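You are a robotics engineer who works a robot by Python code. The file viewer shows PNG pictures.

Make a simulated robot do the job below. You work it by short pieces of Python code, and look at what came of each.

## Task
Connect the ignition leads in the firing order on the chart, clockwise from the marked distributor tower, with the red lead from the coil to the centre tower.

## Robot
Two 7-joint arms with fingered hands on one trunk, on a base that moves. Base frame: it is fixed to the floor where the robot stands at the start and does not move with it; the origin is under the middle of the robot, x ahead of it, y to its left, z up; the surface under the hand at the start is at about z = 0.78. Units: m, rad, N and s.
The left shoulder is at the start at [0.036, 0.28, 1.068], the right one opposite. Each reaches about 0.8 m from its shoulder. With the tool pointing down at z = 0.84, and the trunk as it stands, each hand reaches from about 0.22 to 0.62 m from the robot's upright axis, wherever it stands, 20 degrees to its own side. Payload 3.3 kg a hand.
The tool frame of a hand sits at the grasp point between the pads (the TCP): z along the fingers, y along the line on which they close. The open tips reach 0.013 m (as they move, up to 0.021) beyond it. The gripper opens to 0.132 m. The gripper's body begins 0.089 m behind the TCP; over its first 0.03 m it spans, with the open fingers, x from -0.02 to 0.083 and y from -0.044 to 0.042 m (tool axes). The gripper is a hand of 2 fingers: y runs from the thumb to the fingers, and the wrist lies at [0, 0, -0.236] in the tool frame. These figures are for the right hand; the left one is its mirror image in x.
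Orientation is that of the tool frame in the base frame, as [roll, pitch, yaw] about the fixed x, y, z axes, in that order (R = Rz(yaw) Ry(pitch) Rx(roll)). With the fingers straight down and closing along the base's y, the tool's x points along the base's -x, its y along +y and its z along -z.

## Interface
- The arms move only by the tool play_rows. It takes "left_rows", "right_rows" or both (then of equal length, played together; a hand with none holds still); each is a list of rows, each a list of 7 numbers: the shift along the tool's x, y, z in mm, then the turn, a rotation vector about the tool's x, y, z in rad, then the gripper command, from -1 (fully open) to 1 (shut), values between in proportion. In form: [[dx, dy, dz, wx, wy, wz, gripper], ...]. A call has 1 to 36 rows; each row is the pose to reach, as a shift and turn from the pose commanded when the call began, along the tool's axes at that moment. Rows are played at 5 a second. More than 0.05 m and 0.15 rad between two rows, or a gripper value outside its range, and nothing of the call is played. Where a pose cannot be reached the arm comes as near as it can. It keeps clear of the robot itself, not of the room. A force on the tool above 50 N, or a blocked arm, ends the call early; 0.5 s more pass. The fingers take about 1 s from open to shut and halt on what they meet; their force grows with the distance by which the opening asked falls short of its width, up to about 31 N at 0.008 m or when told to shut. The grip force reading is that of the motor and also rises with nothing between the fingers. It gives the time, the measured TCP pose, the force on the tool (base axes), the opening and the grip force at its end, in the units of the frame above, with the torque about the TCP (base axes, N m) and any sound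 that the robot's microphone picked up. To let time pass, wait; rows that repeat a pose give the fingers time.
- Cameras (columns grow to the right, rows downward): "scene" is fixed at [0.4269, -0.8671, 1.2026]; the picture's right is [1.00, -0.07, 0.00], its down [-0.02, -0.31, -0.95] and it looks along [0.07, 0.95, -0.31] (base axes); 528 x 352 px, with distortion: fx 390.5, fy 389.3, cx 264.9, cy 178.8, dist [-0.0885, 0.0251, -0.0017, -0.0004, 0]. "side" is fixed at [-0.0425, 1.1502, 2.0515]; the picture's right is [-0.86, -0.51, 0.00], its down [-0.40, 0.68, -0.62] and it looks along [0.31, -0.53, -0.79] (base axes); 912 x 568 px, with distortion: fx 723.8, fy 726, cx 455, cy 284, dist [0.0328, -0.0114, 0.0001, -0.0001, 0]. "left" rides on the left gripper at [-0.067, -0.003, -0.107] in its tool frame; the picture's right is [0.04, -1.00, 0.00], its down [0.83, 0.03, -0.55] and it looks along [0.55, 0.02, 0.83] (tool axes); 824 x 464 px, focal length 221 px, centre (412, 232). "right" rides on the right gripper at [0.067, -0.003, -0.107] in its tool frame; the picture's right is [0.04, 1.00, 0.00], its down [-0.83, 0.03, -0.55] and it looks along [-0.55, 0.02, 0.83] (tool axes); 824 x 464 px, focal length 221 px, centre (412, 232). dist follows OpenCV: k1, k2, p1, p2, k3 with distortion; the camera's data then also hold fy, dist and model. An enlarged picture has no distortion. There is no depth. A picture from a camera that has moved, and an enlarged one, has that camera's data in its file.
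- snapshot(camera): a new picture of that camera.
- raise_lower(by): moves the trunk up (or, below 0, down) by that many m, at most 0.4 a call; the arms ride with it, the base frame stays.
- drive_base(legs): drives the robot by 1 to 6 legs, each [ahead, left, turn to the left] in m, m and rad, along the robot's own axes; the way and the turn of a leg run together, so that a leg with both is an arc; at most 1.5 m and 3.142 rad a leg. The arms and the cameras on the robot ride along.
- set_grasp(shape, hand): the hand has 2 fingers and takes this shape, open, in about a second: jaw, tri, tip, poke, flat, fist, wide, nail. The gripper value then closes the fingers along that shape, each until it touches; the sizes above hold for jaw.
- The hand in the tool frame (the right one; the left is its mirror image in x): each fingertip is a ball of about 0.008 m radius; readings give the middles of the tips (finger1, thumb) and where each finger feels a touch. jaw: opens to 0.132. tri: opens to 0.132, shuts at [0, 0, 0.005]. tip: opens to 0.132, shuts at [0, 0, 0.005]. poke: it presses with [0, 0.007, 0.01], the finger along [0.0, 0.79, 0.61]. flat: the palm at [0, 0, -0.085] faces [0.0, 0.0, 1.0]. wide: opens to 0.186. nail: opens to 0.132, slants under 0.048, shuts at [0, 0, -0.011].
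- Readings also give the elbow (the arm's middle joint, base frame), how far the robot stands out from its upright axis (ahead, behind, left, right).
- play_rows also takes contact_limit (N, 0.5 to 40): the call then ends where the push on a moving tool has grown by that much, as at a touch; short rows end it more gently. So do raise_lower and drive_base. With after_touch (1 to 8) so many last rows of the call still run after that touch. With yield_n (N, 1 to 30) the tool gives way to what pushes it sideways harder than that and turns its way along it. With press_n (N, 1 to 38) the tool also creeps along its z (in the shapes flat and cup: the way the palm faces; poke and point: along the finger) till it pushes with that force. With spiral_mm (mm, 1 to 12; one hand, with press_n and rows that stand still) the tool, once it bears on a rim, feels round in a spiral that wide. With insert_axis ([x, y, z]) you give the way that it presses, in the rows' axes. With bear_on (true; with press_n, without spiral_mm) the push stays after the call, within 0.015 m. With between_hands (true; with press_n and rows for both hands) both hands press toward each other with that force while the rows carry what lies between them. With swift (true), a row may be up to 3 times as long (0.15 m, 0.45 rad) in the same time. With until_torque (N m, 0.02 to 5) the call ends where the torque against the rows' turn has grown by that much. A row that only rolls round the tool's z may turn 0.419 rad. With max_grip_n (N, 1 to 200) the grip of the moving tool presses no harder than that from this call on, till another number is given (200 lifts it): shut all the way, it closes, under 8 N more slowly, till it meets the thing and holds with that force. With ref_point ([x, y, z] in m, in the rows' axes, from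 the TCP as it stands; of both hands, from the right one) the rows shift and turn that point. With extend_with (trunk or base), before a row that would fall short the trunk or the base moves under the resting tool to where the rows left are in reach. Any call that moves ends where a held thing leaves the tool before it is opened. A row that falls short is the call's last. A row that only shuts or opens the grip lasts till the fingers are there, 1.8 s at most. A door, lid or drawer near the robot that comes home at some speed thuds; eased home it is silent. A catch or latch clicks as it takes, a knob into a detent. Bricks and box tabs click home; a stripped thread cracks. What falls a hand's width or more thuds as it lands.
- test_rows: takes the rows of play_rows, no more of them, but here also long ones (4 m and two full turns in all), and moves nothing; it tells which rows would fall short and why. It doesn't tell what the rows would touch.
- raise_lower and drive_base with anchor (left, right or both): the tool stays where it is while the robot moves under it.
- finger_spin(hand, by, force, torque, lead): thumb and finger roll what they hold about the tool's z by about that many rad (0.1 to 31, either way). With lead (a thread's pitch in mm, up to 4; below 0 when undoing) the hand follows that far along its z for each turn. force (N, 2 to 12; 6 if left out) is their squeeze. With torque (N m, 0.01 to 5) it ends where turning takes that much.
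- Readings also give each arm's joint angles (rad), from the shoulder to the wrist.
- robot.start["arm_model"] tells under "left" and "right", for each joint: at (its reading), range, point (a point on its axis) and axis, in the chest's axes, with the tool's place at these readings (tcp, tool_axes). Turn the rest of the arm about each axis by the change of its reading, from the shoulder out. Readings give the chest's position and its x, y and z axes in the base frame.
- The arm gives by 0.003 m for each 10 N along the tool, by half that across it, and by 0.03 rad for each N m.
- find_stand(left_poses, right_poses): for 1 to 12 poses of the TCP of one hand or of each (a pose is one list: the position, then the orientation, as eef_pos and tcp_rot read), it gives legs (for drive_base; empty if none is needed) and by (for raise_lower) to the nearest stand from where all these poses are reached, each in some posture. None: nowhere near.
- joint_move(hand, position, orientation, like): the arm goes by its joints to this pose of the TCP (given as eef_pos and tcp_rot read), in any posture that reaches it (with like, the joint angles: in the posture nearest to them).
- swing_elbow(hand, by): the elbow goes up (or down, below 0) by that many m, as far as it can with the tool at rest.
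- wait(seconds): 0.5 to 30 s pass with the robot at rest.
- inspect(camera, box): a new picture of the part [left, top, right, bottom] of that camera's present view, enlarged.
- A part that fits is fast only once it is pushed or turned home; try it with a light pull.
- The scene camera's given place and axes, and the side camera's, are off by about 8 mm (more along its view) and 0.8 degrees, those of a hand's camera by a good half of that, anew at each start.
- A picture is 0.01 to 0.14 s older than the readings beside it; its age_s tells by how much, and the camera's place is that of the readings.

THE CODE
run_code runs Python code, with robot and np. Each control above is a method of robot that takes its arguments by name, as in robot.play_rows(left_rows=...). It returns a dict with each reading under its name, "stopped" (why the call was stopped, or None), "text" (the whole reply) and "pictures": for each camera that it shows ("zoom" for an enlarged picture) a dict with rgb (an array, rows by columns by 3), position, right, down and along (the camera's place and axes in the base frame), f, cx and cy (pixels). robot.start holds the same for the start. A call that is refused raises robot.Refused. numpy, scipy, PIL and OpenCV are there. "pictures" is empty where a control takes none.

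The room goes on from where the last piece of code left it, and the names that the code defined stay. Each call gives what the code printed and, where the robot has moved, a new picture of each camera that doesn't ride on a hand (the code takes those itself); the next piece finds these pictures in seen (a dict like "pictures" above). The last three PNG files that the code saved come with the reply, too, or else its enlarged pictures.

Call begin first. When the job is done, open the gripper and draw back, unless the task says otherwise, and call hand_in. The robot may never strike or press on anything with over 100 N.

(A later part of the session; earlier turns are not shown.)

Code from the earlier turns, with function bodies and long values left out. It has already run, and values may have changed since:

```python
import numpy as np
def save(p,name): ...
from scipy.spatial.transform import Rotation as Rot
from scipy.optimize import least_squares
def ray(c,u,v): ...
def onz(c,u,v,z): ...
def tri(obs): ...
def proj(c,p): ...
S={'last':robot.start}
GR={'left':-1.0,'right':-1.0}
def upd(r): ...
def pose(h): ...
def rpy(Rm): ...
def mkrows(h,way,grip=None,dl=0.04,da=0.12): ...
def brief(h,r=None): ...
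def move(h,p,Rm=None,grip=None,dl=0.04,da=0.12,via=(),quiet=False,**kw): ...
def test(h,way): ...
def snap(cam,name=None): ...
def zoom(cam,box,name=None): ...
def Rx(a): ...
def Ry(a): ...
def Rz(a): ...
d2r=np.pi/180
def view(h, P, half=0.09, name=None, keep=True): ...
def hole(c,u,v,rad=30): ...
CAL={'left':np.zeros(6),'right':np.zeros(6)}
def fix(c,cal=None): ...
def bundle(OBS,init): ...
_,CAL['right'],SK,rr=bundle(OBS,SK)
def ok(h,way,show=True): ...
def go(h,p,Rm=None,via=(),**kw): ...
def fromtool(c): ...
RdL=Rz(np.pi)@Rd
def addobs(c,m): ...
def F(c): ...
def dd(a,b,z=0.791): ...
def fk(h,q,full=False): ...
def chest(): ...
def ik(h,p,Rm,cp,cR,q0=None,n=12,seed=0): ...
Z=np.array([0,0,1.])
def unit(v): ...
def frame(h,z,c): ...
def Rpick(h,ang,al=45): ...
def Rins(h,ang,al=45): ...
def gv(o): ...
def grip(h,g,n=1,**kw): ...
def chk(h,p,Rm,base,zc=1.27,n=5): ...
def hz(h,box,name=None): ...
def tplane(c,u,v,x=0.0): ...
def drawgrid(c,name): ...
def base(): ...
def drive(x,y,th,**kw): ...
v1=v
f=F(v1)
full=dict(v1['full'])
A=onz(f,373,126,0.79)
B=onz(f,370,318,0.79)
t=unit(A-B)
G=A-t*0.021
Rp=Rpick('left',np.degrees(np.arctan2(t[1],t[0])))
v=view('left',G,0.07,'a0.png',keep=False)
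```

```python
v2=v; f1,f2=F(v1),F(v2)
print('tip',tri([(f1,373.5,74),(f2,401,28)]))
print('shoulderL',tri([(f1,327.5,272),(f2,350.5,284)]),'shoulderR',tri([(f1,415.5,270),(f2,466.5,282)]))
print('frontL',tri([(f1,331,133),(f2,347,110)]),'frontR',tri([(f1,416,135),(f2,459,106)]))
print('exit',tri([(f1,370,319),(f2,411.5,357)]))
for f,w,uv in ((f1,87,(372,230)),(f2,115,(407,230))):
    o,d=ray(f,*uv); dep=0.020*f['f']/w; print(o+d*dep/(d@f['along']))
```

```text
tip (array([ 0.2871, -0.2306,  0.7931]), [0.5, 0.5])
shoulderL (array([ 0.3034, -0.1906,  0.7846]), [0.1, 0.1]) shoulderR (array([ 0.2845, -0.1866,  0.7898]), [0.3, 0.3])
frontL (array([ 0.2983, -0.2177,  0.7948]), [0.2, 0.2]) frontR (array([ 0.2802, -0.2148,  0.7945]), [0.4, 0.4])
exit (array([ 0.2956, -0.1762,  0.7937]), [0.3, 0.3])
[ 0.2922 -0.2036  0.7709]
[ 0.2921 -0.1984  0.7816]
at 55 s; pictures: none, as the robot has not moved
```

```python
TIP=0.0048
def tipc(h):
    p,Rm=pose(h); return p+Rm[:,2]*TIP
A=onz(f2,403,106,0.79);B=onz(f2,411.5,357,0.79); t=unit(A-B); print(A,B,np.degrees(np.arctan2(t[1],t[0])))
G=A-t*0.020
Rp=Rpick('left',np.degrees(np.arctan2(t[1],t[0])))
go('left',G+[0,0,0.012]-Rp[:,2]*TIP,Rp)
r=move('left',G+[0,0,-0.008]-Rp[:,2]*TIP,Rp,dl=0.002,contact_limit=3)
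print(tipc('left'),r['text'][:1500])
v=view('left',G,0.07,'a0.png',keep=False)
```

```text
[ 0.2888 -0.218   0.79  ] [ 0.2953 -0.1763  0.79  ] -98.87734197567052
left t 55.5 pos [0.2921, -0.1967, 0.805] rot [3.137, 0.786, 1.413] F [0.1, -0.6, 0.6] T [0.0, 0.0, 0.0] open 0.0438 gf 0.1 stop None
left t 57.5 pos [0.2922, -0.1955, 0.794] rot [-3.136, 0.788, 1.423] F [1.0, 0.1, 1.4] T [-0.01, 0.01, -0.01] open 0.0441 gf 0.0 stop stopped in row 8 (left hand): the force on the tool changed by as much as was asked; the commanded pose now lies on the row's line, as far along as the tool got
[ 0.2917 -0.1989  0.7906] time: 57.5
left_eef_pos: [0.2922, -0.1955, 0.794]
left_tcp_rot: [-3.136, 0.788, 1.423]
left_wrist_force: [1.0, 0.1, 1.4]
left_ft_torque: [-0.01, 0.01, -0.01]
left_opening: 0.0441
left_finger_force: 0.0
left_shape: jaw
left_fingertips: [[0.0001, 0.0303, 0.0048], [0.0002, -0.0305, 0.0051]]
left_joint angles: [1.049, -0.084, -1.883, 1.002, -0.447, 0.187, 2.468]
left_elbow: [0.2365, 0.1674, 1.1152]
right_eef_pos: [0.3682, -0.3608, 1.0794]
right_tcp_rot: [3.139, 0.349, 3.14]
right_wrist_force: [-0.1, -0.1, 0.2]
right_ft_torque: [0.03, 0.0, 0.02]
right_opening: 0.0411
right_finger_force: 0.1
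right_shape: jaw
right_fingertips: [[-0.0003, 0.0267, 0.0046], [-0.0003, -0.029, 0.0044]]
right_joint angles: [2.372, 0.78, -2.194, 2.213, -1.147, 0.072, 1.354]
right_elbow: [0.1606, -0.5272, 1.4151]
left joints allow a turn about the tool's z of: [6.109, -1.222]
trunk travel left (down, up): [-0.55, 0.211]
robot x, y, heading: [-0.0315, -0.0591, 0.002]
stands out: [0.412, 0.305, 0.335, 0.542]
chest position: [-0.0251, -0.0604, 1.2707]
chest axes: [[0.9999, 0.0, -0.0122], [0.0, 1.0, 0.0007], [0.0122, -0.0007, 0.9999]]
stops so far: 1
stopped in row 8 (left hand): the force on the tool changed by as much as was asked; the commanded pose now lies on the row's line, as far along as the tool got
at 58 s; pictures: scene, side, a0.png
```

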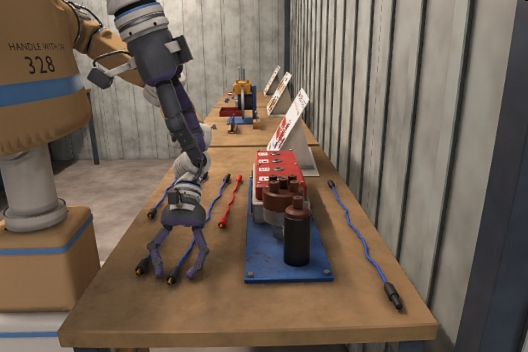

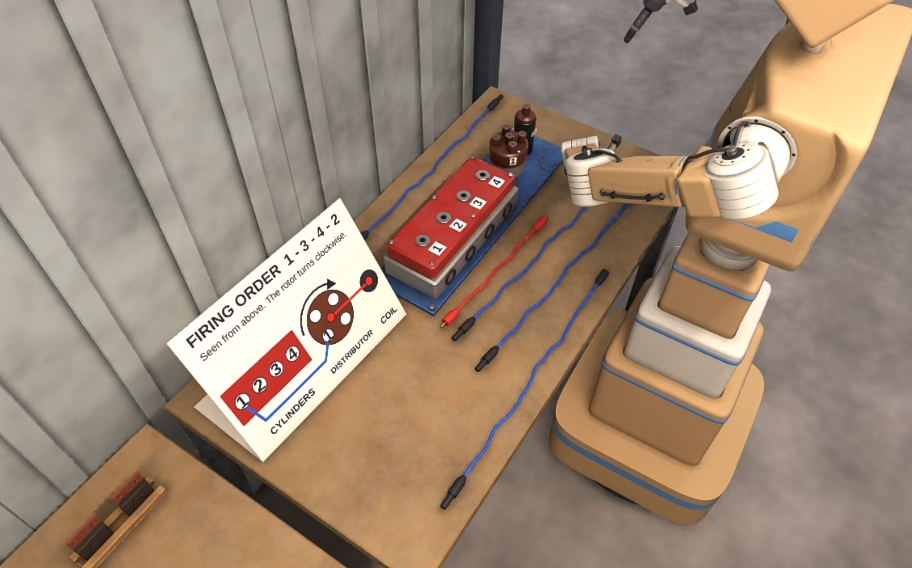

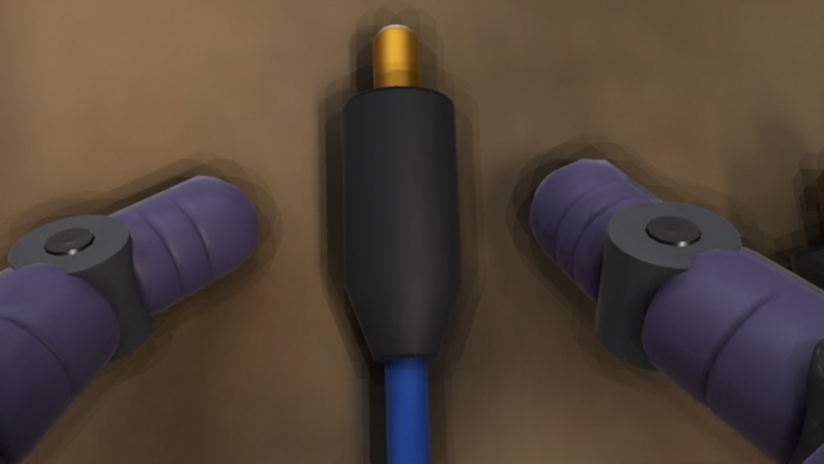

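```python
p,Rm=pose('left')
move('left',p+[0,0,0.001],Rm)
grip('left',gv(0.02),2)
r=grip('left',1.0,3)
print(r['text'][:700])
v=view('left',tipc('left'),0.07,'a0.png',keep=False)
p,Rm=pose('left')
move('left',p+[0,0.01,0.06],Rm,dl=0.01)
v=view('left',tipc('left'),0.07,'a1.png',keep=False)
c=seen['scene']; uv=proj(c,tipc('left')); zoom('scene',[uv[0]-60,uv[1]-40,uv[0]+60,uv[1]+40],'a2.png')
```

```text
left t 58.2 pos [0.292, -0.1958, 0.7944] rot [-3.136, 0.788, 1.423] F [0.0, 1.2, 0.2] T [0.01, -0.02, -0.02] open 0.0441 gf 0.0 stop None
left t 59.7 pos [0.292, -0.1956, 0.7948] rot [-3.136, 0.788, 1.423] F [0.4, 0.2, 0.8] T [-0.02, -0.02, 0.04] open 0.019 gf 3.0 stop None
  tips [[0.0002, 0.0156, 0.0039], [0.0, -0.0161, 0.0044]]
left t 60.6 pos [0.2919, -0.1959, 0.7944] rot [-3.134, 0.788, 1.423] F [-0.1, -0.2, 0.2] T [-0.03, 0.01, -0.01] open 0.0189 gf 31.2 stop None
  tips [[-0.0003, 0.0141, 0.0024], [0.0006, -0.0142, 0.003]]
time: 60.6
left_eef_pos: [0.2919, -0.1959, 0.7944]
left_tcp_rot: [-3.134, 0.788, 1.423]
left_wrist_force: [-0.1, -0.2, 0.2]
left_mean force: [-0.09, -0.07, 0.72]
left_ft_torque: [-0.03, 0.01, -0.01]
left_opening: 0.0189
left_finger_force: 31.2
left_shape: jaw
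left_fingertips: [[-0.0003, 0.0141, 0.0024], [0.0006, -0.0142, 0.003]]
left_touch: [[-0.0003, 0.0101, 0.0035], [0.0, -0.009, 0.0028]]
left_joint angles: [1.047, -0.084, -1.881, 1.007, -0.449, 0.183, 2.47]
left_elbow: [0.2362, 0.1695, 1.1151]
right_eef_pos: [0.3682, -0.3609, 1.0794]
right_tcp_rot: [3.139, 0.349, 3.14]
right_wrist_force: [0.9, 0.1, -0.8]
right_mean force: [0.17, 0.08, 0.11]
right_ft_torque: [-0.01, -0.01, 0.01]
right_open
left t 62.4 pos [0.2932, -0.1865, 0.8543] rot [-3.136, 0.788, 1.423] F [0.3, -0.4, -0.8] T [-0.01, 0.02, 0.02] open 0.0189 gf 31.3 stop None
at 62 s; pictures: scene, side, a0.png, a1.png, a2.png
```

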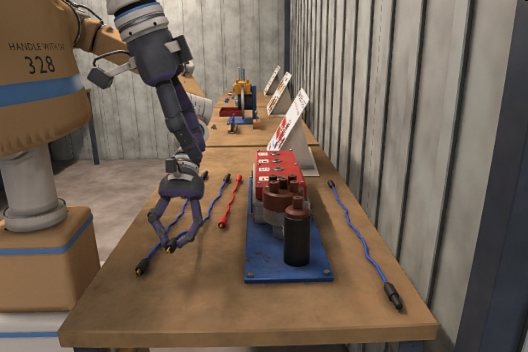

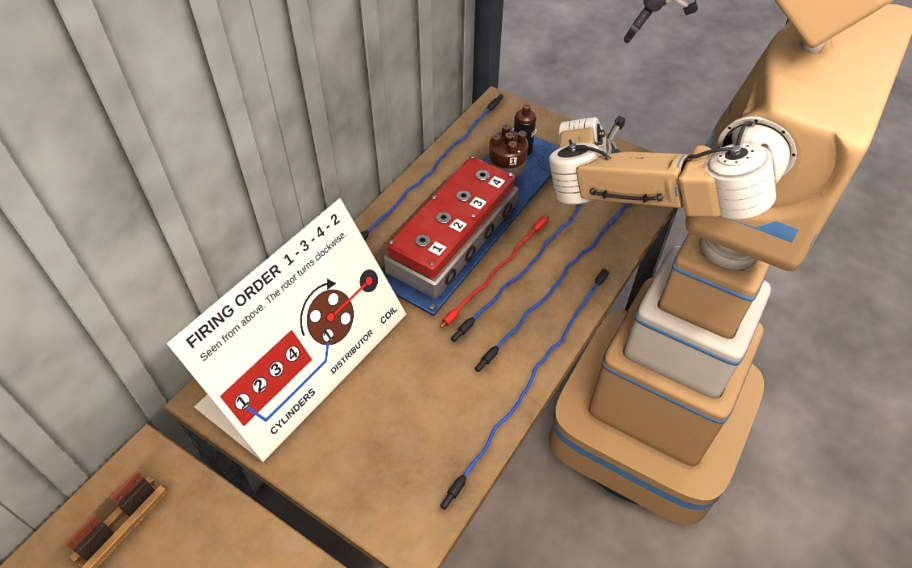

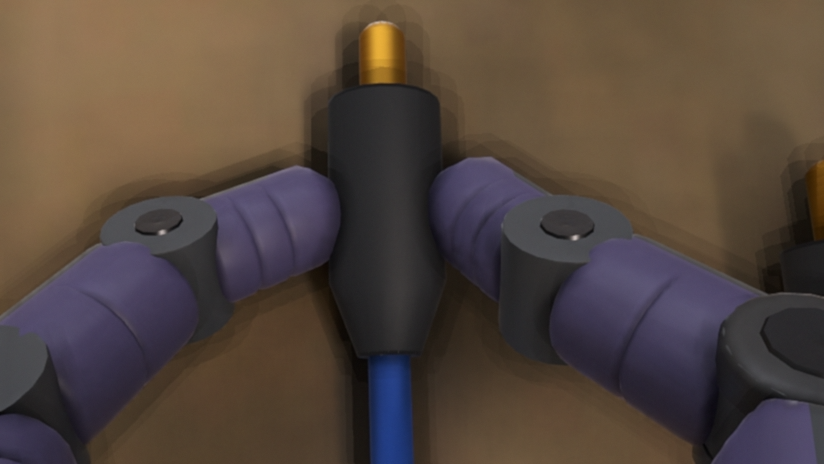

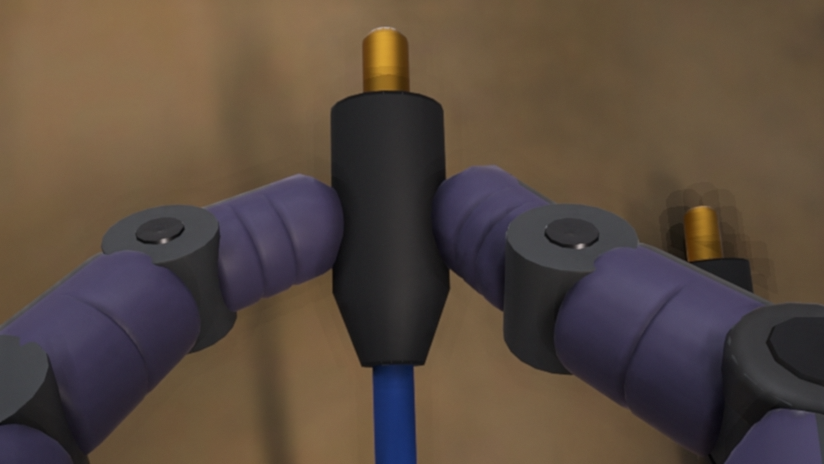

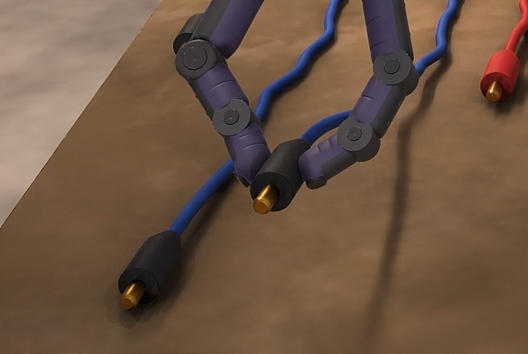

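```python
def Rhr(h,head,roll,tilt=45):
    # hand points along heading, tilt from vertical; roll 0: camera on top, 180: camera below
    return Rpick(h,head,tilt)@Rz(roll*d2r)
print(np.abs(Rhr('left',-15,180)-Rins('left',-15)).max())
go('right',[0.30,-0.45,1.10],None)
way=[([0.33,-0.12,0.97],Rhr('left',-95,0)),([0.38,-0.08,1.01],Rhr('left',-70,60)),([0.41,-0.06,1.02],Rhr('left',-40,120)),([0.44,-0.04,1.02],Rhr('left',-15,180))]
print(ok('left',way+[(SK['T1']+[0,0,0.06],Rins('left',-15)),(SK['T1']+[0,0,0.015],Rins('left',-15))]))
go('left',*way[1],via=way[:1],dl=0.025,da=0.1)
go('left',*way[3],via=way[2:3],dl=0.025,da=0.1)
print(S['last']['left_joint angles'],S['last']['left_elbow'])
v=view('left',tipc('left')-[0,0,0.01],0.07,'a1.png',keep=False); save(v['full'],'a0.png')
def szoom(P,half=44,name=None,cam='scene'):
    c=robot.start['pictures'][cam]; uv=proj(c,P); H,W=c['rgb'].shape[:2]; hh=half*H/W
    return zoom(cam,[uv[0]-half,uv[1]-hh,uv[0]+half,uv[1]+hh],name)
szoom(tipc('left'),90,'a2.png')
```

```text
1.1102230246251565e-16
right t 64.0 pos [0.3012, -0.4489, 1.1007] rot [3.139, 0.349, 3.14] F [-1.1, -0.2, 0.5] T [0.0, 0.02, 0.02] open 0.0412 gf 0.0 stop None
True
left t 67.3 pos [0.3785, -0.0786, 1.0115] rot [2.433, 0.357, 0.739] F [-0.5, -0.3, -0.5] T [0.0, 0.02, 0.0] open 0.0189 gf 31.1 stop None
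left t 71.2 pos [0.4418, -0.0404, 1.021] rot [3.136, -0.789, -0.256] F [0.2, -0.2, 0.8] T [-0.03, 0.0, 0.05] open 0.0189 gf 31.2 stop None
[1.93, -0.054, -2.042, 1.861, -1.052, -0.586, 1.639] [0.2679, 0.1819, 1.3525]
at 72 s; pictures: scene, side, a1.png, a0.png, a2.png
```

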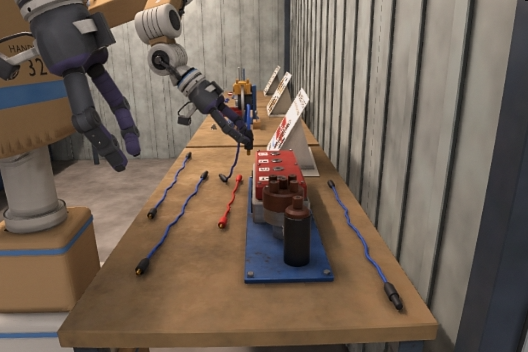

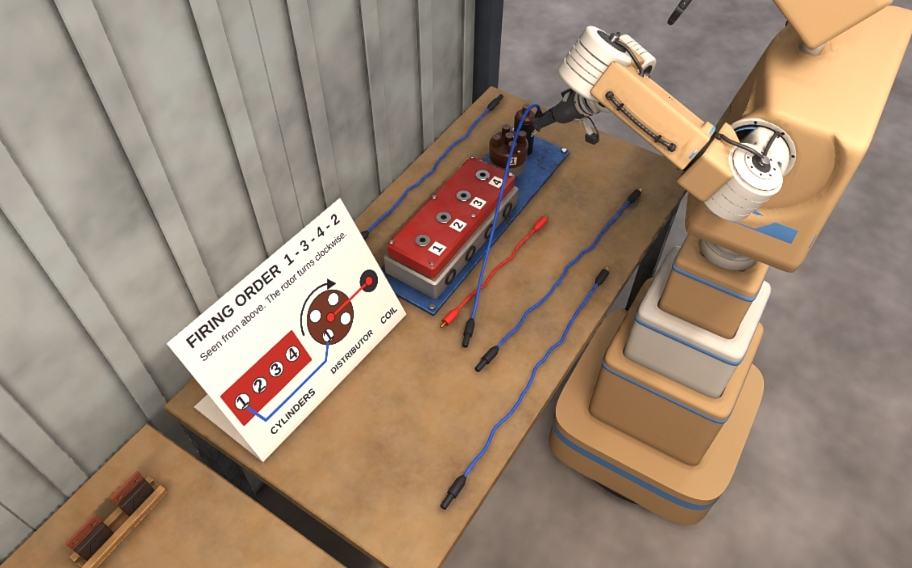

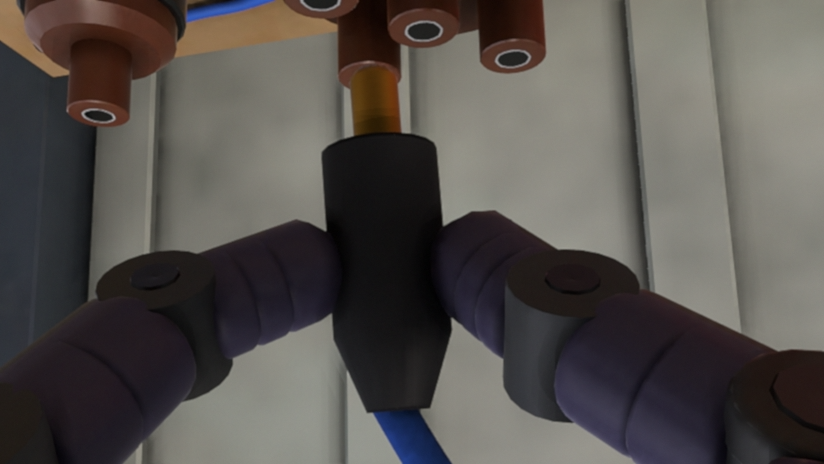

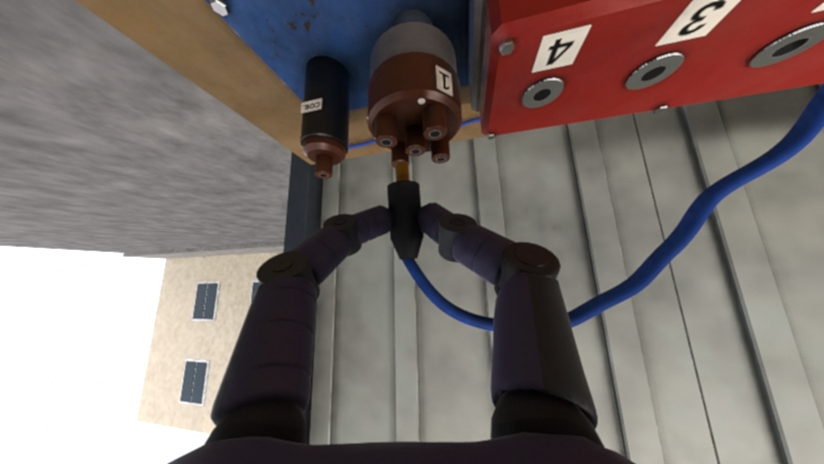

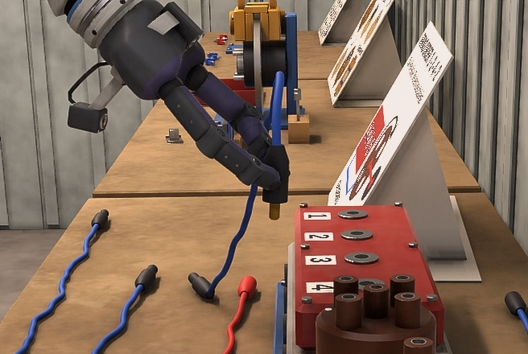

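```python
vA=v; f=F(vA)
for k,uv in dict(coil=(98,116),T1=(424,31),T3=(512,59)).items(): print(k,uv,proj(f,SK[k]),onz(f,*uv,SK[k][2])-SK[k])
zs1=zoom('scene',[225,125,345,205],'a0.png')
for k in SK: print(k,proj(zs1,SK[k]))
zs2=szoom(tipc('left'),44,'a1.png')
vB=view('left',SK['C'],0.12,'a2.png',keep=False)
```

```text
coil (98, 116) [ 99.1374 108.2251] [ 0.0048 -0.0042  0.    ]
T1 (424, 31) [490.5824 -38.4154] [ 0.0245 -0.0232  0.    ]
T3 (512, 59) [511.5754  51.4509] [ 0.0044 -0.0006  0.    ]
coil [296.8705 325.3251]
T2 [194.1496 257.7045]
T1 [191.4051 231.1364]
C [235.797  243.6035]
T4 [282.314  256.6433]
T3 [275.2864 229.9382]
c4 [223.3186 239.3904]
c3 [216.3626 199.903 ]
c2 [210.8851 165.7455]
c1 [206.3375 135.6563]
at 76 s; pictures: a0.png, a1.png, a2.png
```

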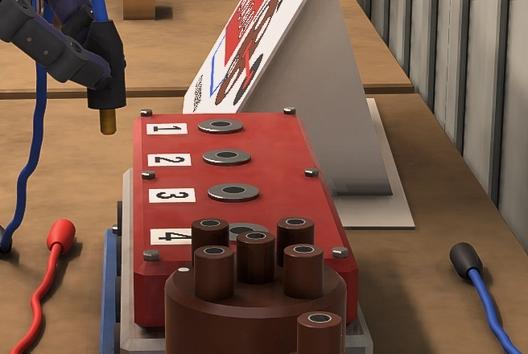

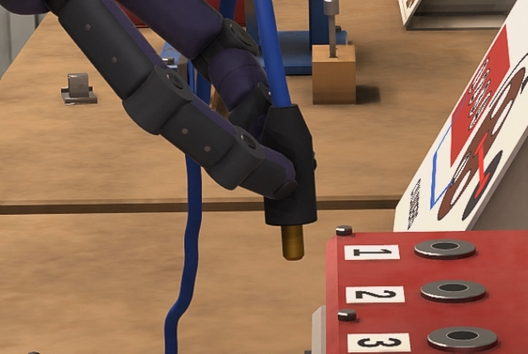

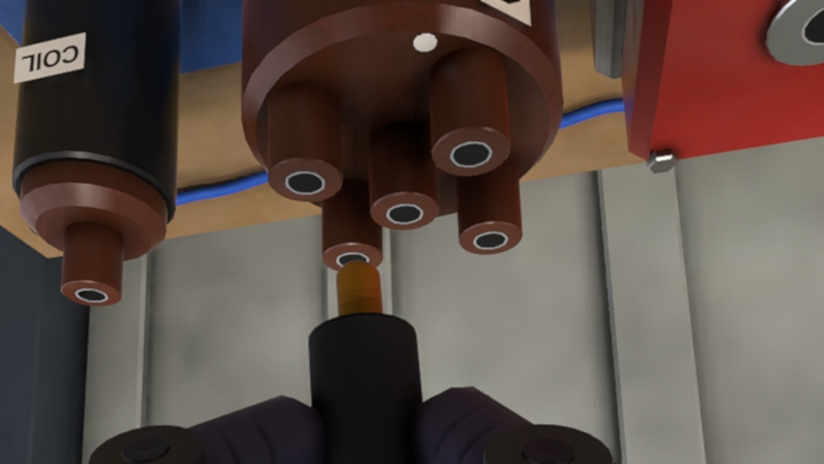

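```python
SC=dict(c1=(220,125),c2=(226.5,155.5),c3=(233,190),T1=(209.5,223),T3=(296,222),C=(256,236.5),T2=(214.5,251),T4=(303,250),coil=(320,319))
def res(x):
    f=fix(zs1,x); return np.r_[np.concatenate([proj(f,SK[k])-SC[k] for k in SC])/0.7,x[:3]/0.008,x[3:]/0.014]
s=least_squares(res,np.zeros(6),x_scale=0.001); CAL['scene']=s.x; print(s.x,s.fun.round(1))
def FS(c): return fix(c,CAL['scene'])
def offset(c,m):
    f=F(c)
    mm={}
    for k,uv in m.items():
        h=hole(c,*uv); mm[k]=h[:2] if h is not None and np.hypot(h[0]-uv[0],h[1]-uv[1])<2 else uv
    s=least_squares(lambda x:np.concatenate([proj(f,SK[k]+x)-mm[k] for k in mm]),np.zeros(3),x_scale=0.001)
    print('offset',s.x,'res',s.fun.round(1)); return s.x
off=offset(vB,dict(coil=(91,295),T2=(305,183),T1=(470,154),C=(404,214),T3=(490,240)))
p,Rm=pose('left')
fa,fs=F(vA),FS(zs2)
tip,e=tri([(fa,374,70),(fs,293.5,257)]); face,e2=tri([(fa,379,148),(fs,291,220)]); ex,e3=tri([(fa,398,408),(fs,283,108)])
print(tip,e,face,e2,ex,e3)
for q in (tip,face,ex): print(Rm.T@(q-p))
print(unit(tip-ex),np.linalg.norm(tip-face),np.linalg.norm(face-ex))
```

```text
[-0.0087 -0.0046  0.0064 -0.0097 -0.0012  0.0032] [ 0.9 -0.1 -0.5  0.1 -0.4  0.6  1.6  0.6 -1.3 -0.1 -0.3 -0.6 -0.3 -0.5  0.2 -1.   0.2  0.9 -1.1 -0.6  0.8 -0.7 -0.1  0.2]
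offset [-0.0008  0.0005  0.0025] res [ 0.3 -1.  -1.1  1.   0.3  0.  -0.  -0.   0.7 -0.3]
[ 0.4445 -0.0443  0.9835] [0.8, 0.8] [ 0.444  -0.0436  0.9973] [0.5, 0.5] [ 0.4421 -0.0412  1.0388] [0.6, 0.6]
[-0.0241  0.0029  0.029 ]
[-0.0148  0.0025  0.0188]
[ 0.013   0.0008 -0.0122]
[ 0.0418 -0.0541 -0.9977] 0.01385819722696424 0.04159351994583918
at 76 s; pictures: none, as the robot has not moved
```

```python
PL={}
PL['left']=dict(tip=Rm.T@(tip-p),ax=Rm.T@unit(tip-ex))
def upright(h,R0):
    a=R0@PL[h]['ax']; c=np.cross(a,-Z); ang=np.arcsin(np.linalg.norm(c))
    return Rot.from_rotvec(unit(c)*ang).as_matrix()@R0 if ang>1e-5 else R0
def tipw(h):
    p,Rm=pose(h); return p+Rm@PL[h]['tip']
def totip(h,P,Rm,**kw):
    return go(h,np.array(P)-Rm@PL[h]['tip'],Rm,**kw)
Ri=upright('left',Rins('left',-15))
T=SK['T1']+off
totip('left',T+[0,0,0.03],Ri,dl=0.015)
totip('left',T+[0,0,0.008],Ri,dl=0.006)
print(tipw('left')-T)
v=view('left',T+[0,0,0.015],0.07,'a0.png',keep=False)
zs=szoom(T+[0,0,0.02],44,'a1.png')
print('pred hole',proj(F(v),T),'pred tip',proj(F(v),tipw('left')),'scene hole',proj(FS(zs),SK['T1']),'tip',proj(FS(zs),tipw('left')))
```

```text
left t 80.6 pos [0.4926, -0.0306, 0.9997] rot [-3.093, -0.732, -0.3] F [0.7, 0.2, 0.8] T [-0.04, -0.01, 0.02] open 0.0188 gf 31.0 stop None
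left t 82.1 pos [0.4938, -0.0293, 0.98] rot [-3.082, -0.732, -0.299] F [0.3, 0.7, 0.6] T [-0.03, 0.0, -0.01] open 0.0188 gf 30.7 stop None
[-0.0006  0.0007  0.0082]
pred hole [403.2315 137.3765] pred tip [409.3139 178.25  ] scene hole [293.7011 225.2867] tip [289.6676 196.9339]
at 82 s; pictures: scene, side, a0.png, a1.png
```

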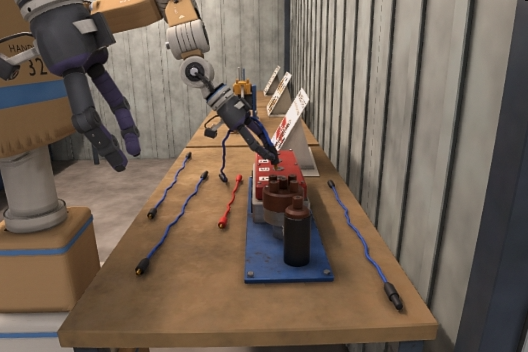

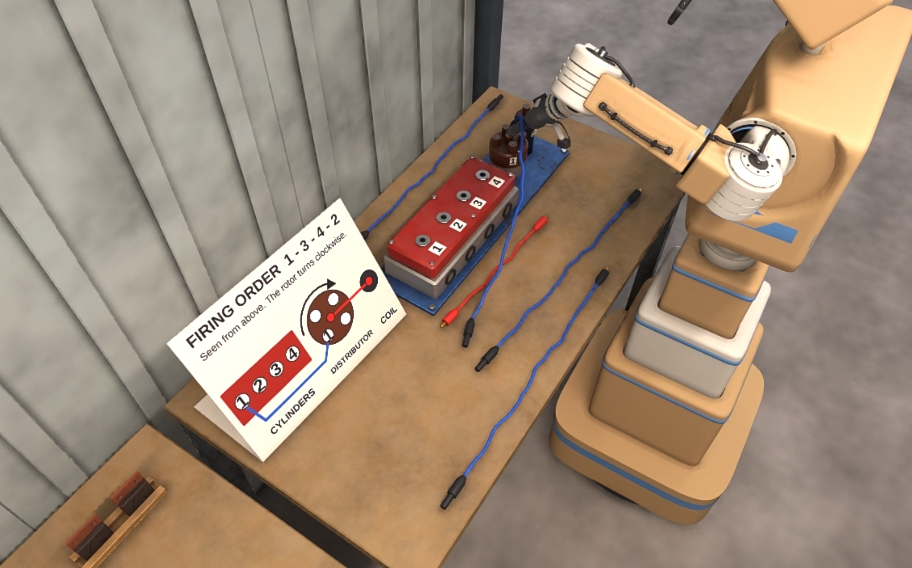

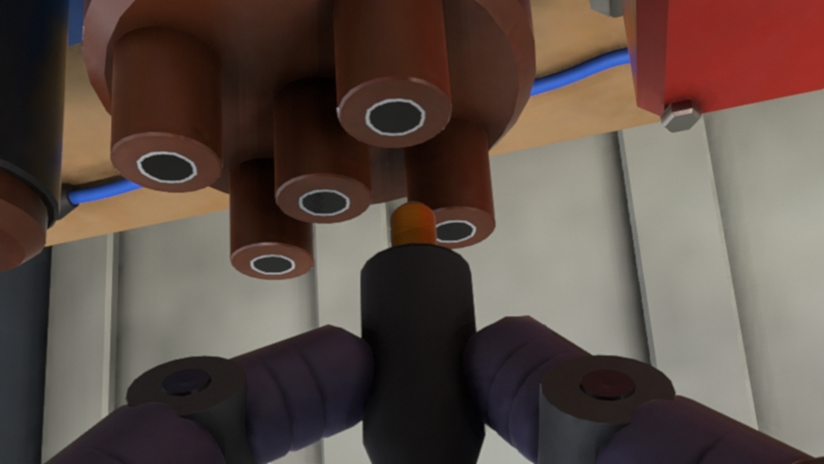

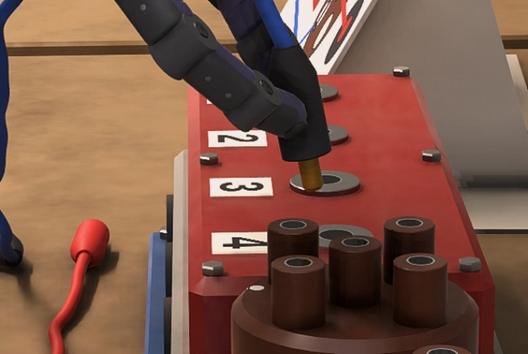

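```python
off=offset(v,dict(T2=(166,168),T1=(395,117),C=(324,202),T3=(455,231),T4=(272,264)))
def meas(h,v,zs,a,b):
    p,Rm=v['tool']; fa,fs=F(v),FS(zs)
    tip,e=tri([(fa,*a[0]),(fs,*b[0])]); ex,e3=tri([(fa,*a[1]),(fs,*b[1])])
    print('tip',tip,e,'tool',Rm.T@(tip-p),'axis',unit(tip-ex),e3,'tool',Rm.T@unit(tip-ex),'len',np.linalg.norm(tip-ex))
    return dict(tip=Rm.T@(tip-p),ax=Rm.T@unit(tip-ex))
print(meas('left',v,zs,[(412,206),(425,460)],[(312,188),(287,48)]))
upd(robot.wait(seconds=3))
v=view('left',T+[0,0,0.03],0.09,'a0.png',keep=False); save(v['full'],'a2.png')
zs=szoom(T+[0,0,0.02],44,'a1.png')
print(S['last']['text'][:600])
```

```text
offset [-0.0022 -0.0002 -0.0008] res [-0.9  1.   0.5 -0.3  0.6 -0.1 -1.1 -0.7  1.  -0.1]
tip [ 0.5023 -0.0324  0.9447] [1.5, 1.5] tool [-0.0168  0.0024  0.0322] axis [ 0.187  -0.0548 -0.9808] [4.5, 4.5] tool [-0.5106  0.0485  0.8585] len 0.05092182427460386
{'tip': array([-0.0168,  0.0024,  0.0322]), 'ax': array([-0.5106,  0.0485,  0.8585])}
time: 85.2
left_eef_pos: [0.4938, -0.0293, 0.9802]
left_tcp_rot: [-3.082, -0.734, -0.3]
left_wrist_force: [0.0, 0.1, -0.5]
left_mean force: [0.03, 0.04, -0.3]
left_ft_torque: [0.0, -0.03, 0.0]
left_opening: 0.0188
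left_finger_force: 31.0
left_shape: jaw
left_fingertips: [[-0.0003, 0.0141, 0.0024], [0.0006, -0.0142, 0.003]]
left_touch: [[0.0002, 0.0095, 0.0024], [0.0006, -0.0092, 0.0029]]
left_joint angles: [1.824, -0.045, -2.133, 1.574, -0.876, -0.487, 1.33]
left_elbow: [0.2816, 0.1818, 1.3214]
right_eef_pos: [0.3012, -0.4488, 1.1006]
right_tcp_rot: [3.139, 0.349, 3.14]
right_wrist_force: [0.6
at 85 s; pictures: scene, side, a0.png, a2.png, a1.png
```

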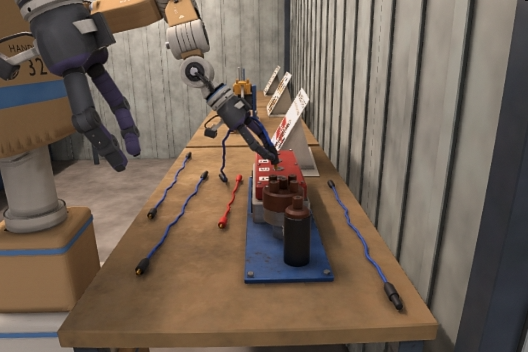

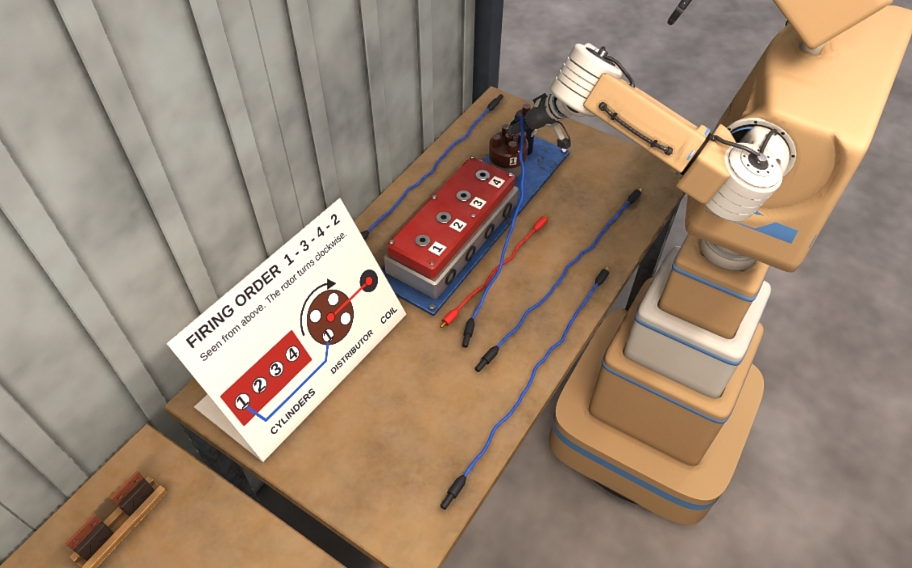

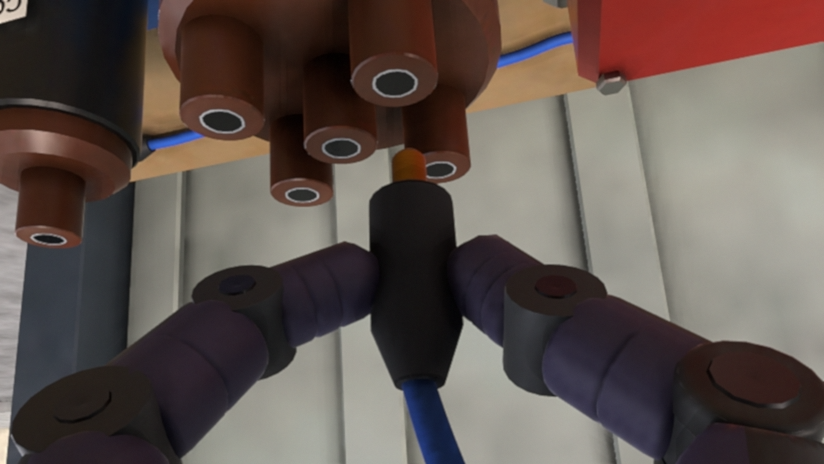

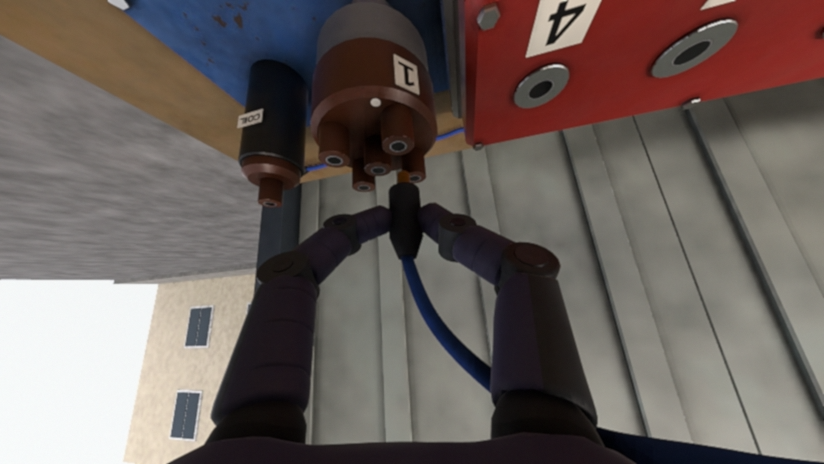

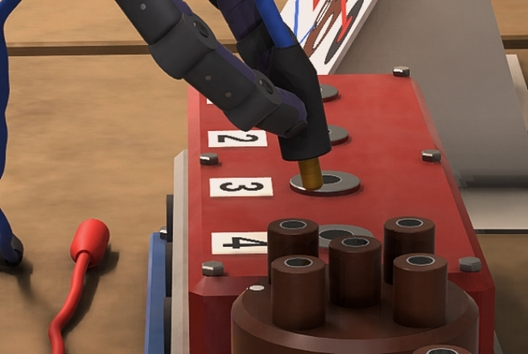

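```python
def meas(h,v,zs,socks,a,b,f2=None):
    p,Rm=v['tool']; fa=F(v); fs=FS(zs) if f2 is None else f2
    off=offset(v,socks) if socks else OFF[h]
    OFF[h]=off
    fa['position']=fa['position']-off
    tip,e=tri([(fa,*a[0]),(fs,*b[0])]); ex,e3=tri([(fa,*a[1]),(fs,*b[1])])
    PL[h]=dict(tip=Rm.T@(tip+off-p),ax=Rm.T@unit(tip-ex))
    print('tip',tip,e,'axis',unit(tip-ex),e3,'len',np.linalg.norm(tip-ex),'tool',PL[h])
    return tip
OFF={'left':np.zeros(3),'right':np.zeros(3)}
tip=meas('left',v,zs,dict(T2=(221,121),T1=(394,82),C=(340,147),T4=(302,195),coil=(48,239)),[(408,155),(419,378)],[(312,187),(282,47)])
print(tip-SK['T1'])
def look(h,k,dz=0.025,half=0.09,names=('a0.png','a1.png')):
    global v,zs
    v=view(h,SK[k]+[0,0,dz],half,names[0],keep=False)
    zs=szoom(SK[k]+[0,0,dz],44,names[1])
    print('pred: hand hole',proj(F(v),SK[k]+OFF[h]),'tip',proj(F(v),tipw(h)),'| scene hole',proj(FS(zs),SK[k]),'tip',proj(FS(zs),tipw(h)-OFF[h]))
Ri=upright('left',pose('left')[1])
totip('left',SK['T1']+OFF['left']+[0,0,0.006],Ri,dl=0.004,da=0.03)
look('left','T1')
```

```text
offset [-0.0028 -0.0001 -0.0003] res [-1.6  1.   0.3 -0.3  0.5 -0.   0.5  0.2  0.6 -1.2]
tip [ 0.503  -0.0322  0.9461] [0.3, 0.3] axis [ 0.2057 -0.0458 -0.9775] [0.8, 0.8] len 0.05390197501302469 tool {'tip': array([-0.0179,  0.0028,  0.0301]), 'ax': array([-0.4988,  0.0345,  0.866 ])}
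[ 0.0066 -0.0001  0.0146]
left t 87.1 pos [0.4953, -0.0304, 0.973] rot [-3.108, -0.524, -0.282] F [-0.1, -0.3, 0.1] T [0.01, 0.04, 0.02] open 0.0188 gf 30.9 stop None
pred: hand hole [389.8782 119.5509] tip [393.1671 145.7324] | scene hole [287.9011 231.3867] tip [290.3748 213.9797]
at 88 s; pictures: scene, side, a0.png, a1.png
```

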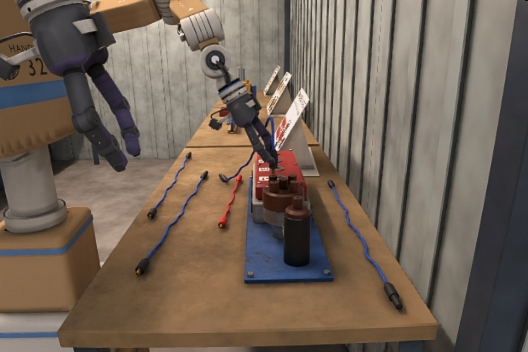

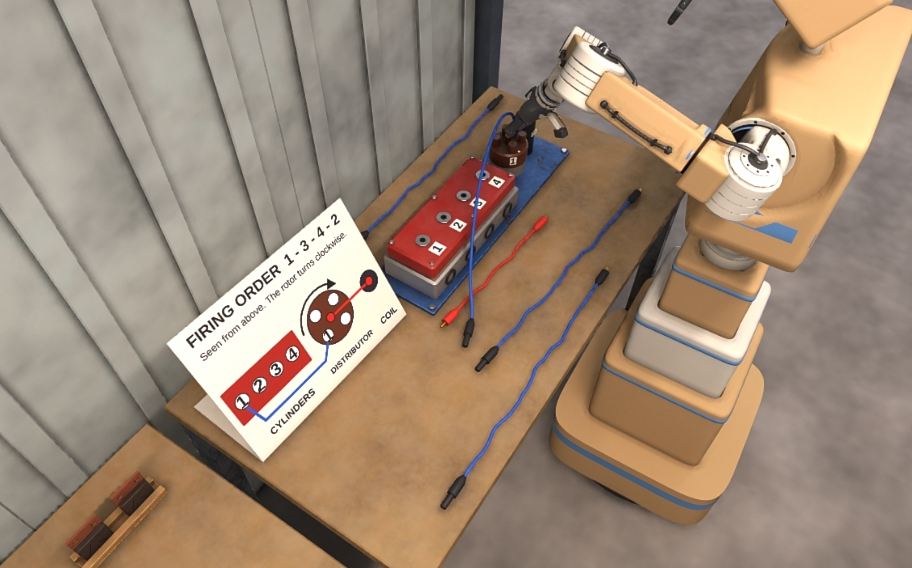

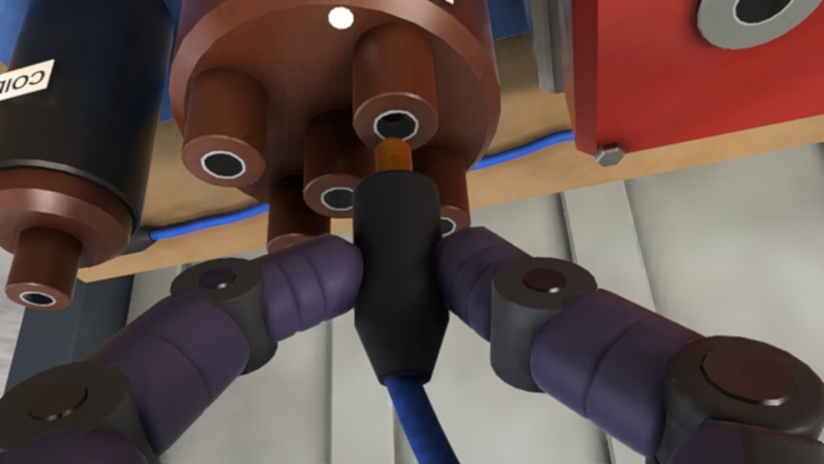

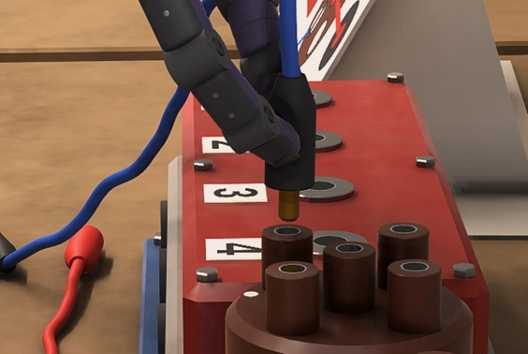

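```python
tip=meas('left',v,zs,dict(T2=(223,164),T1=(396,124),coil=(38,298)),[(393,145),(404,376)],[(288.5,218),(291,77)])
e=SK['T1']-tip; print(e)
p,Rm=pose('left')
move('left',p+[e[0],e[1],0],Rm)
p,Rm=pose('left')
r=move('left',p+[0,0,e[2]-0.014],Rm,dl=0.0015,contact_limit=4)
print('depth',(SK['T1']+OFF['left']-tipw('left'))*1000); print(r['text'][-400:])
look('left','T1')
```

```text
offset [-0.0017  0.0012  0.0007] res [-0.9  0.1  0.9  0.9 -0.  -1.4]
tip [ 0.4963 -0.0332  0.937 ] [0.1, 0.1] axis [-0.0121  0.0003 -0.9999] [0.4, 0.4] len 0.05391162164183379 tool {'tip': array([-0.0178,  0.0028,  0.0304]), 'ax': array([-0.5105,  0.032 ,  0.8593])}
[-0.      0.0011 -0.0055]
left t 88.6 pos [0.4959, -0.0303, 0.9723] rot [-3.108, -0.524, -0.282] F [0.5, -0.1, 0.3] T [-0.01, -0.03, 0.02] open 0.0188 gf 31.1 stop None
left t 90.7 pos [0.4951, -0.0295, 0.9656] rot [-3.108, -0.524, -0.282] F [-1.1, -1.1, -0.4] T [0.0, 0.03, 0.02] open 0.0188 gf 31.2 stop stopped in row 7 (left hand): the force on the tool changed by as much as was asked; the commanded pose now lies on the row's line, as far along as the tool got
depth [0.1757 0.1948 1.8697]
 0.214]
robot x, y, heading: [-0.0315, -0.0591, 0.002]
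stands out: [0.544, 0.305, 0.337, 0.614]
chest position: [-0.0251, -0.0604, 1.2684]
chest axes: [[0.9999, 0.0001, -0.0125], [0.0, 1.0, 0.001], [0.0125, -0.001, 0.9999]]
stops so far: 1
stopped in row 7 (left hand): the force on the tool changed by as much as was asked; the commanded pose now lies on the row's line, as far along as the tool got
pred: hand hole [404.4973 129.2458] tip [403.1319 122.4579] | scene hole [287.9011 231.3867] tip [287.4665 236.2966]
at 91 s; pictures: scene, side, a0.png, a1.png
```

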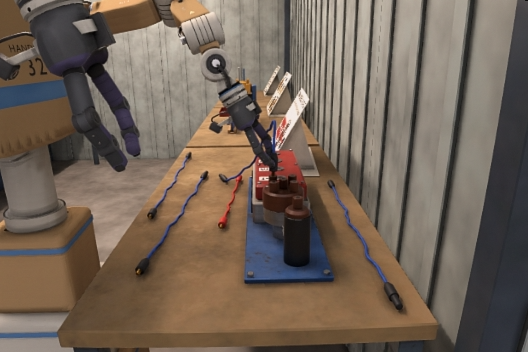

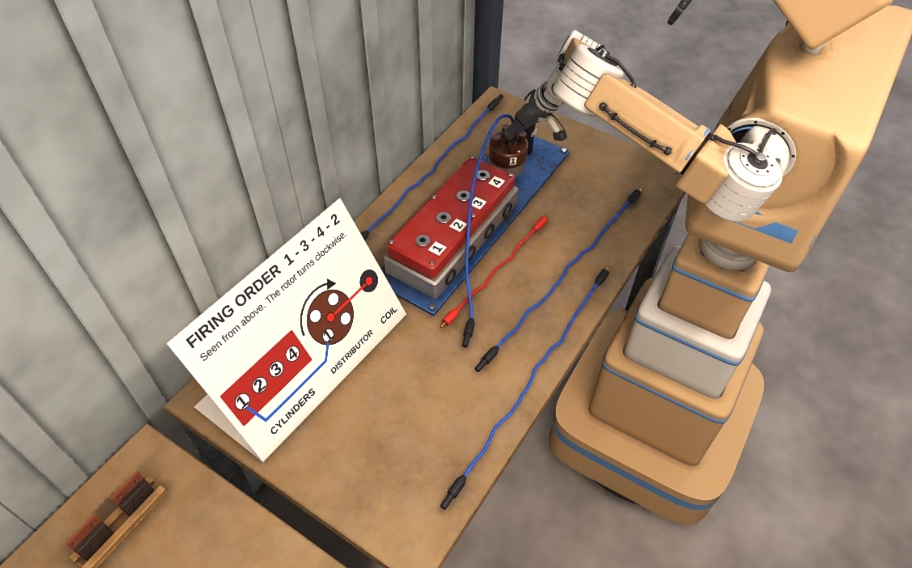

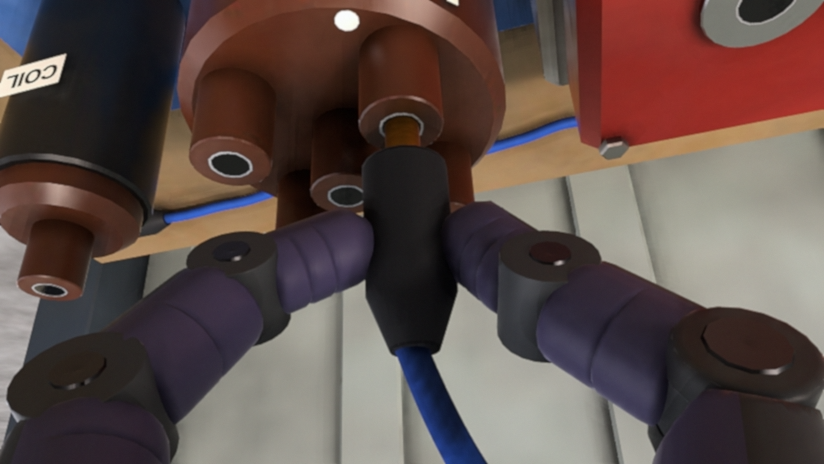

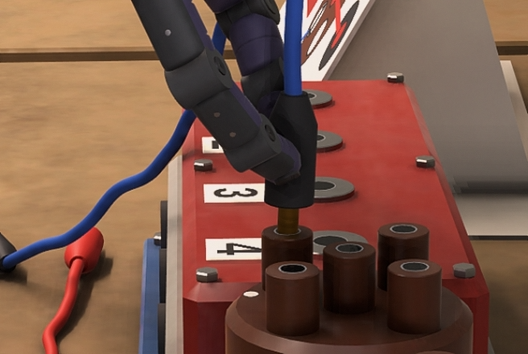

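```python
import re
def extra(r):
    return [l for l in r['text'].split('\n') if re.search('sound|heard|click|thud|crack|left the|slip',l)]
def step(h,d,n=3,**kw):
    # shift by d (base axes) from the commanded pose
    _,Rm=pose(h); s=Rm.T@np.array(d,float)*1000
    r=upd(robot.play_rows(**{h+'_rows':[[*map(float,s),0,0,0,GR[h]]]*n},**kw)); return r
def push(h,k,dz=0.002,nmax=10,fmax=12,dmax=0.02):
    for i in range(nmax):
        r=step(h,[0,0,-dz]); d=SK[k]+OFF[h]-tipw(h); f=np.array(r.get(h+'_mean force',r[h+'_wrist_force']))
        print((d*1000).round(1),f,r[h+'_opening'],r['stopped'],extra(r))
        if np.linalg.norm(f)>fmax or d[2]>dmax or r['stopped']: break
    return r
r=push('left','T1',0.002,8,10,0.015)
look('left','T1')
```

```text
[-0.2  1.6  2.5] [-0.05 -0.47  1.38] 0.0188 None []
[0.  0.2 3.6] [-0.78 -0.36  3.82] 0.0189 None []
[-0.6  0.6  6.8] [-0.58 -0.41  2.74] 0.0189 None []
[-0.4  0.3  9.1] [-0.86 -0.6   4.83] 0.0189 None []
[0.3 1.6 8.6] [-1.51  0.04  7.74] 0.0187 None []
[0.5 1.  9. ] [-2.19  0.48  9.96] 0.0192 None []
pred: hand hole [401.5807 126.5021] tip [395.3014  94.3589] | scene hole [287.9011 231.3867] tip [286.6095 254.9013]
at 95 s; pictures: scene, side, a0.png, a1.png
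```

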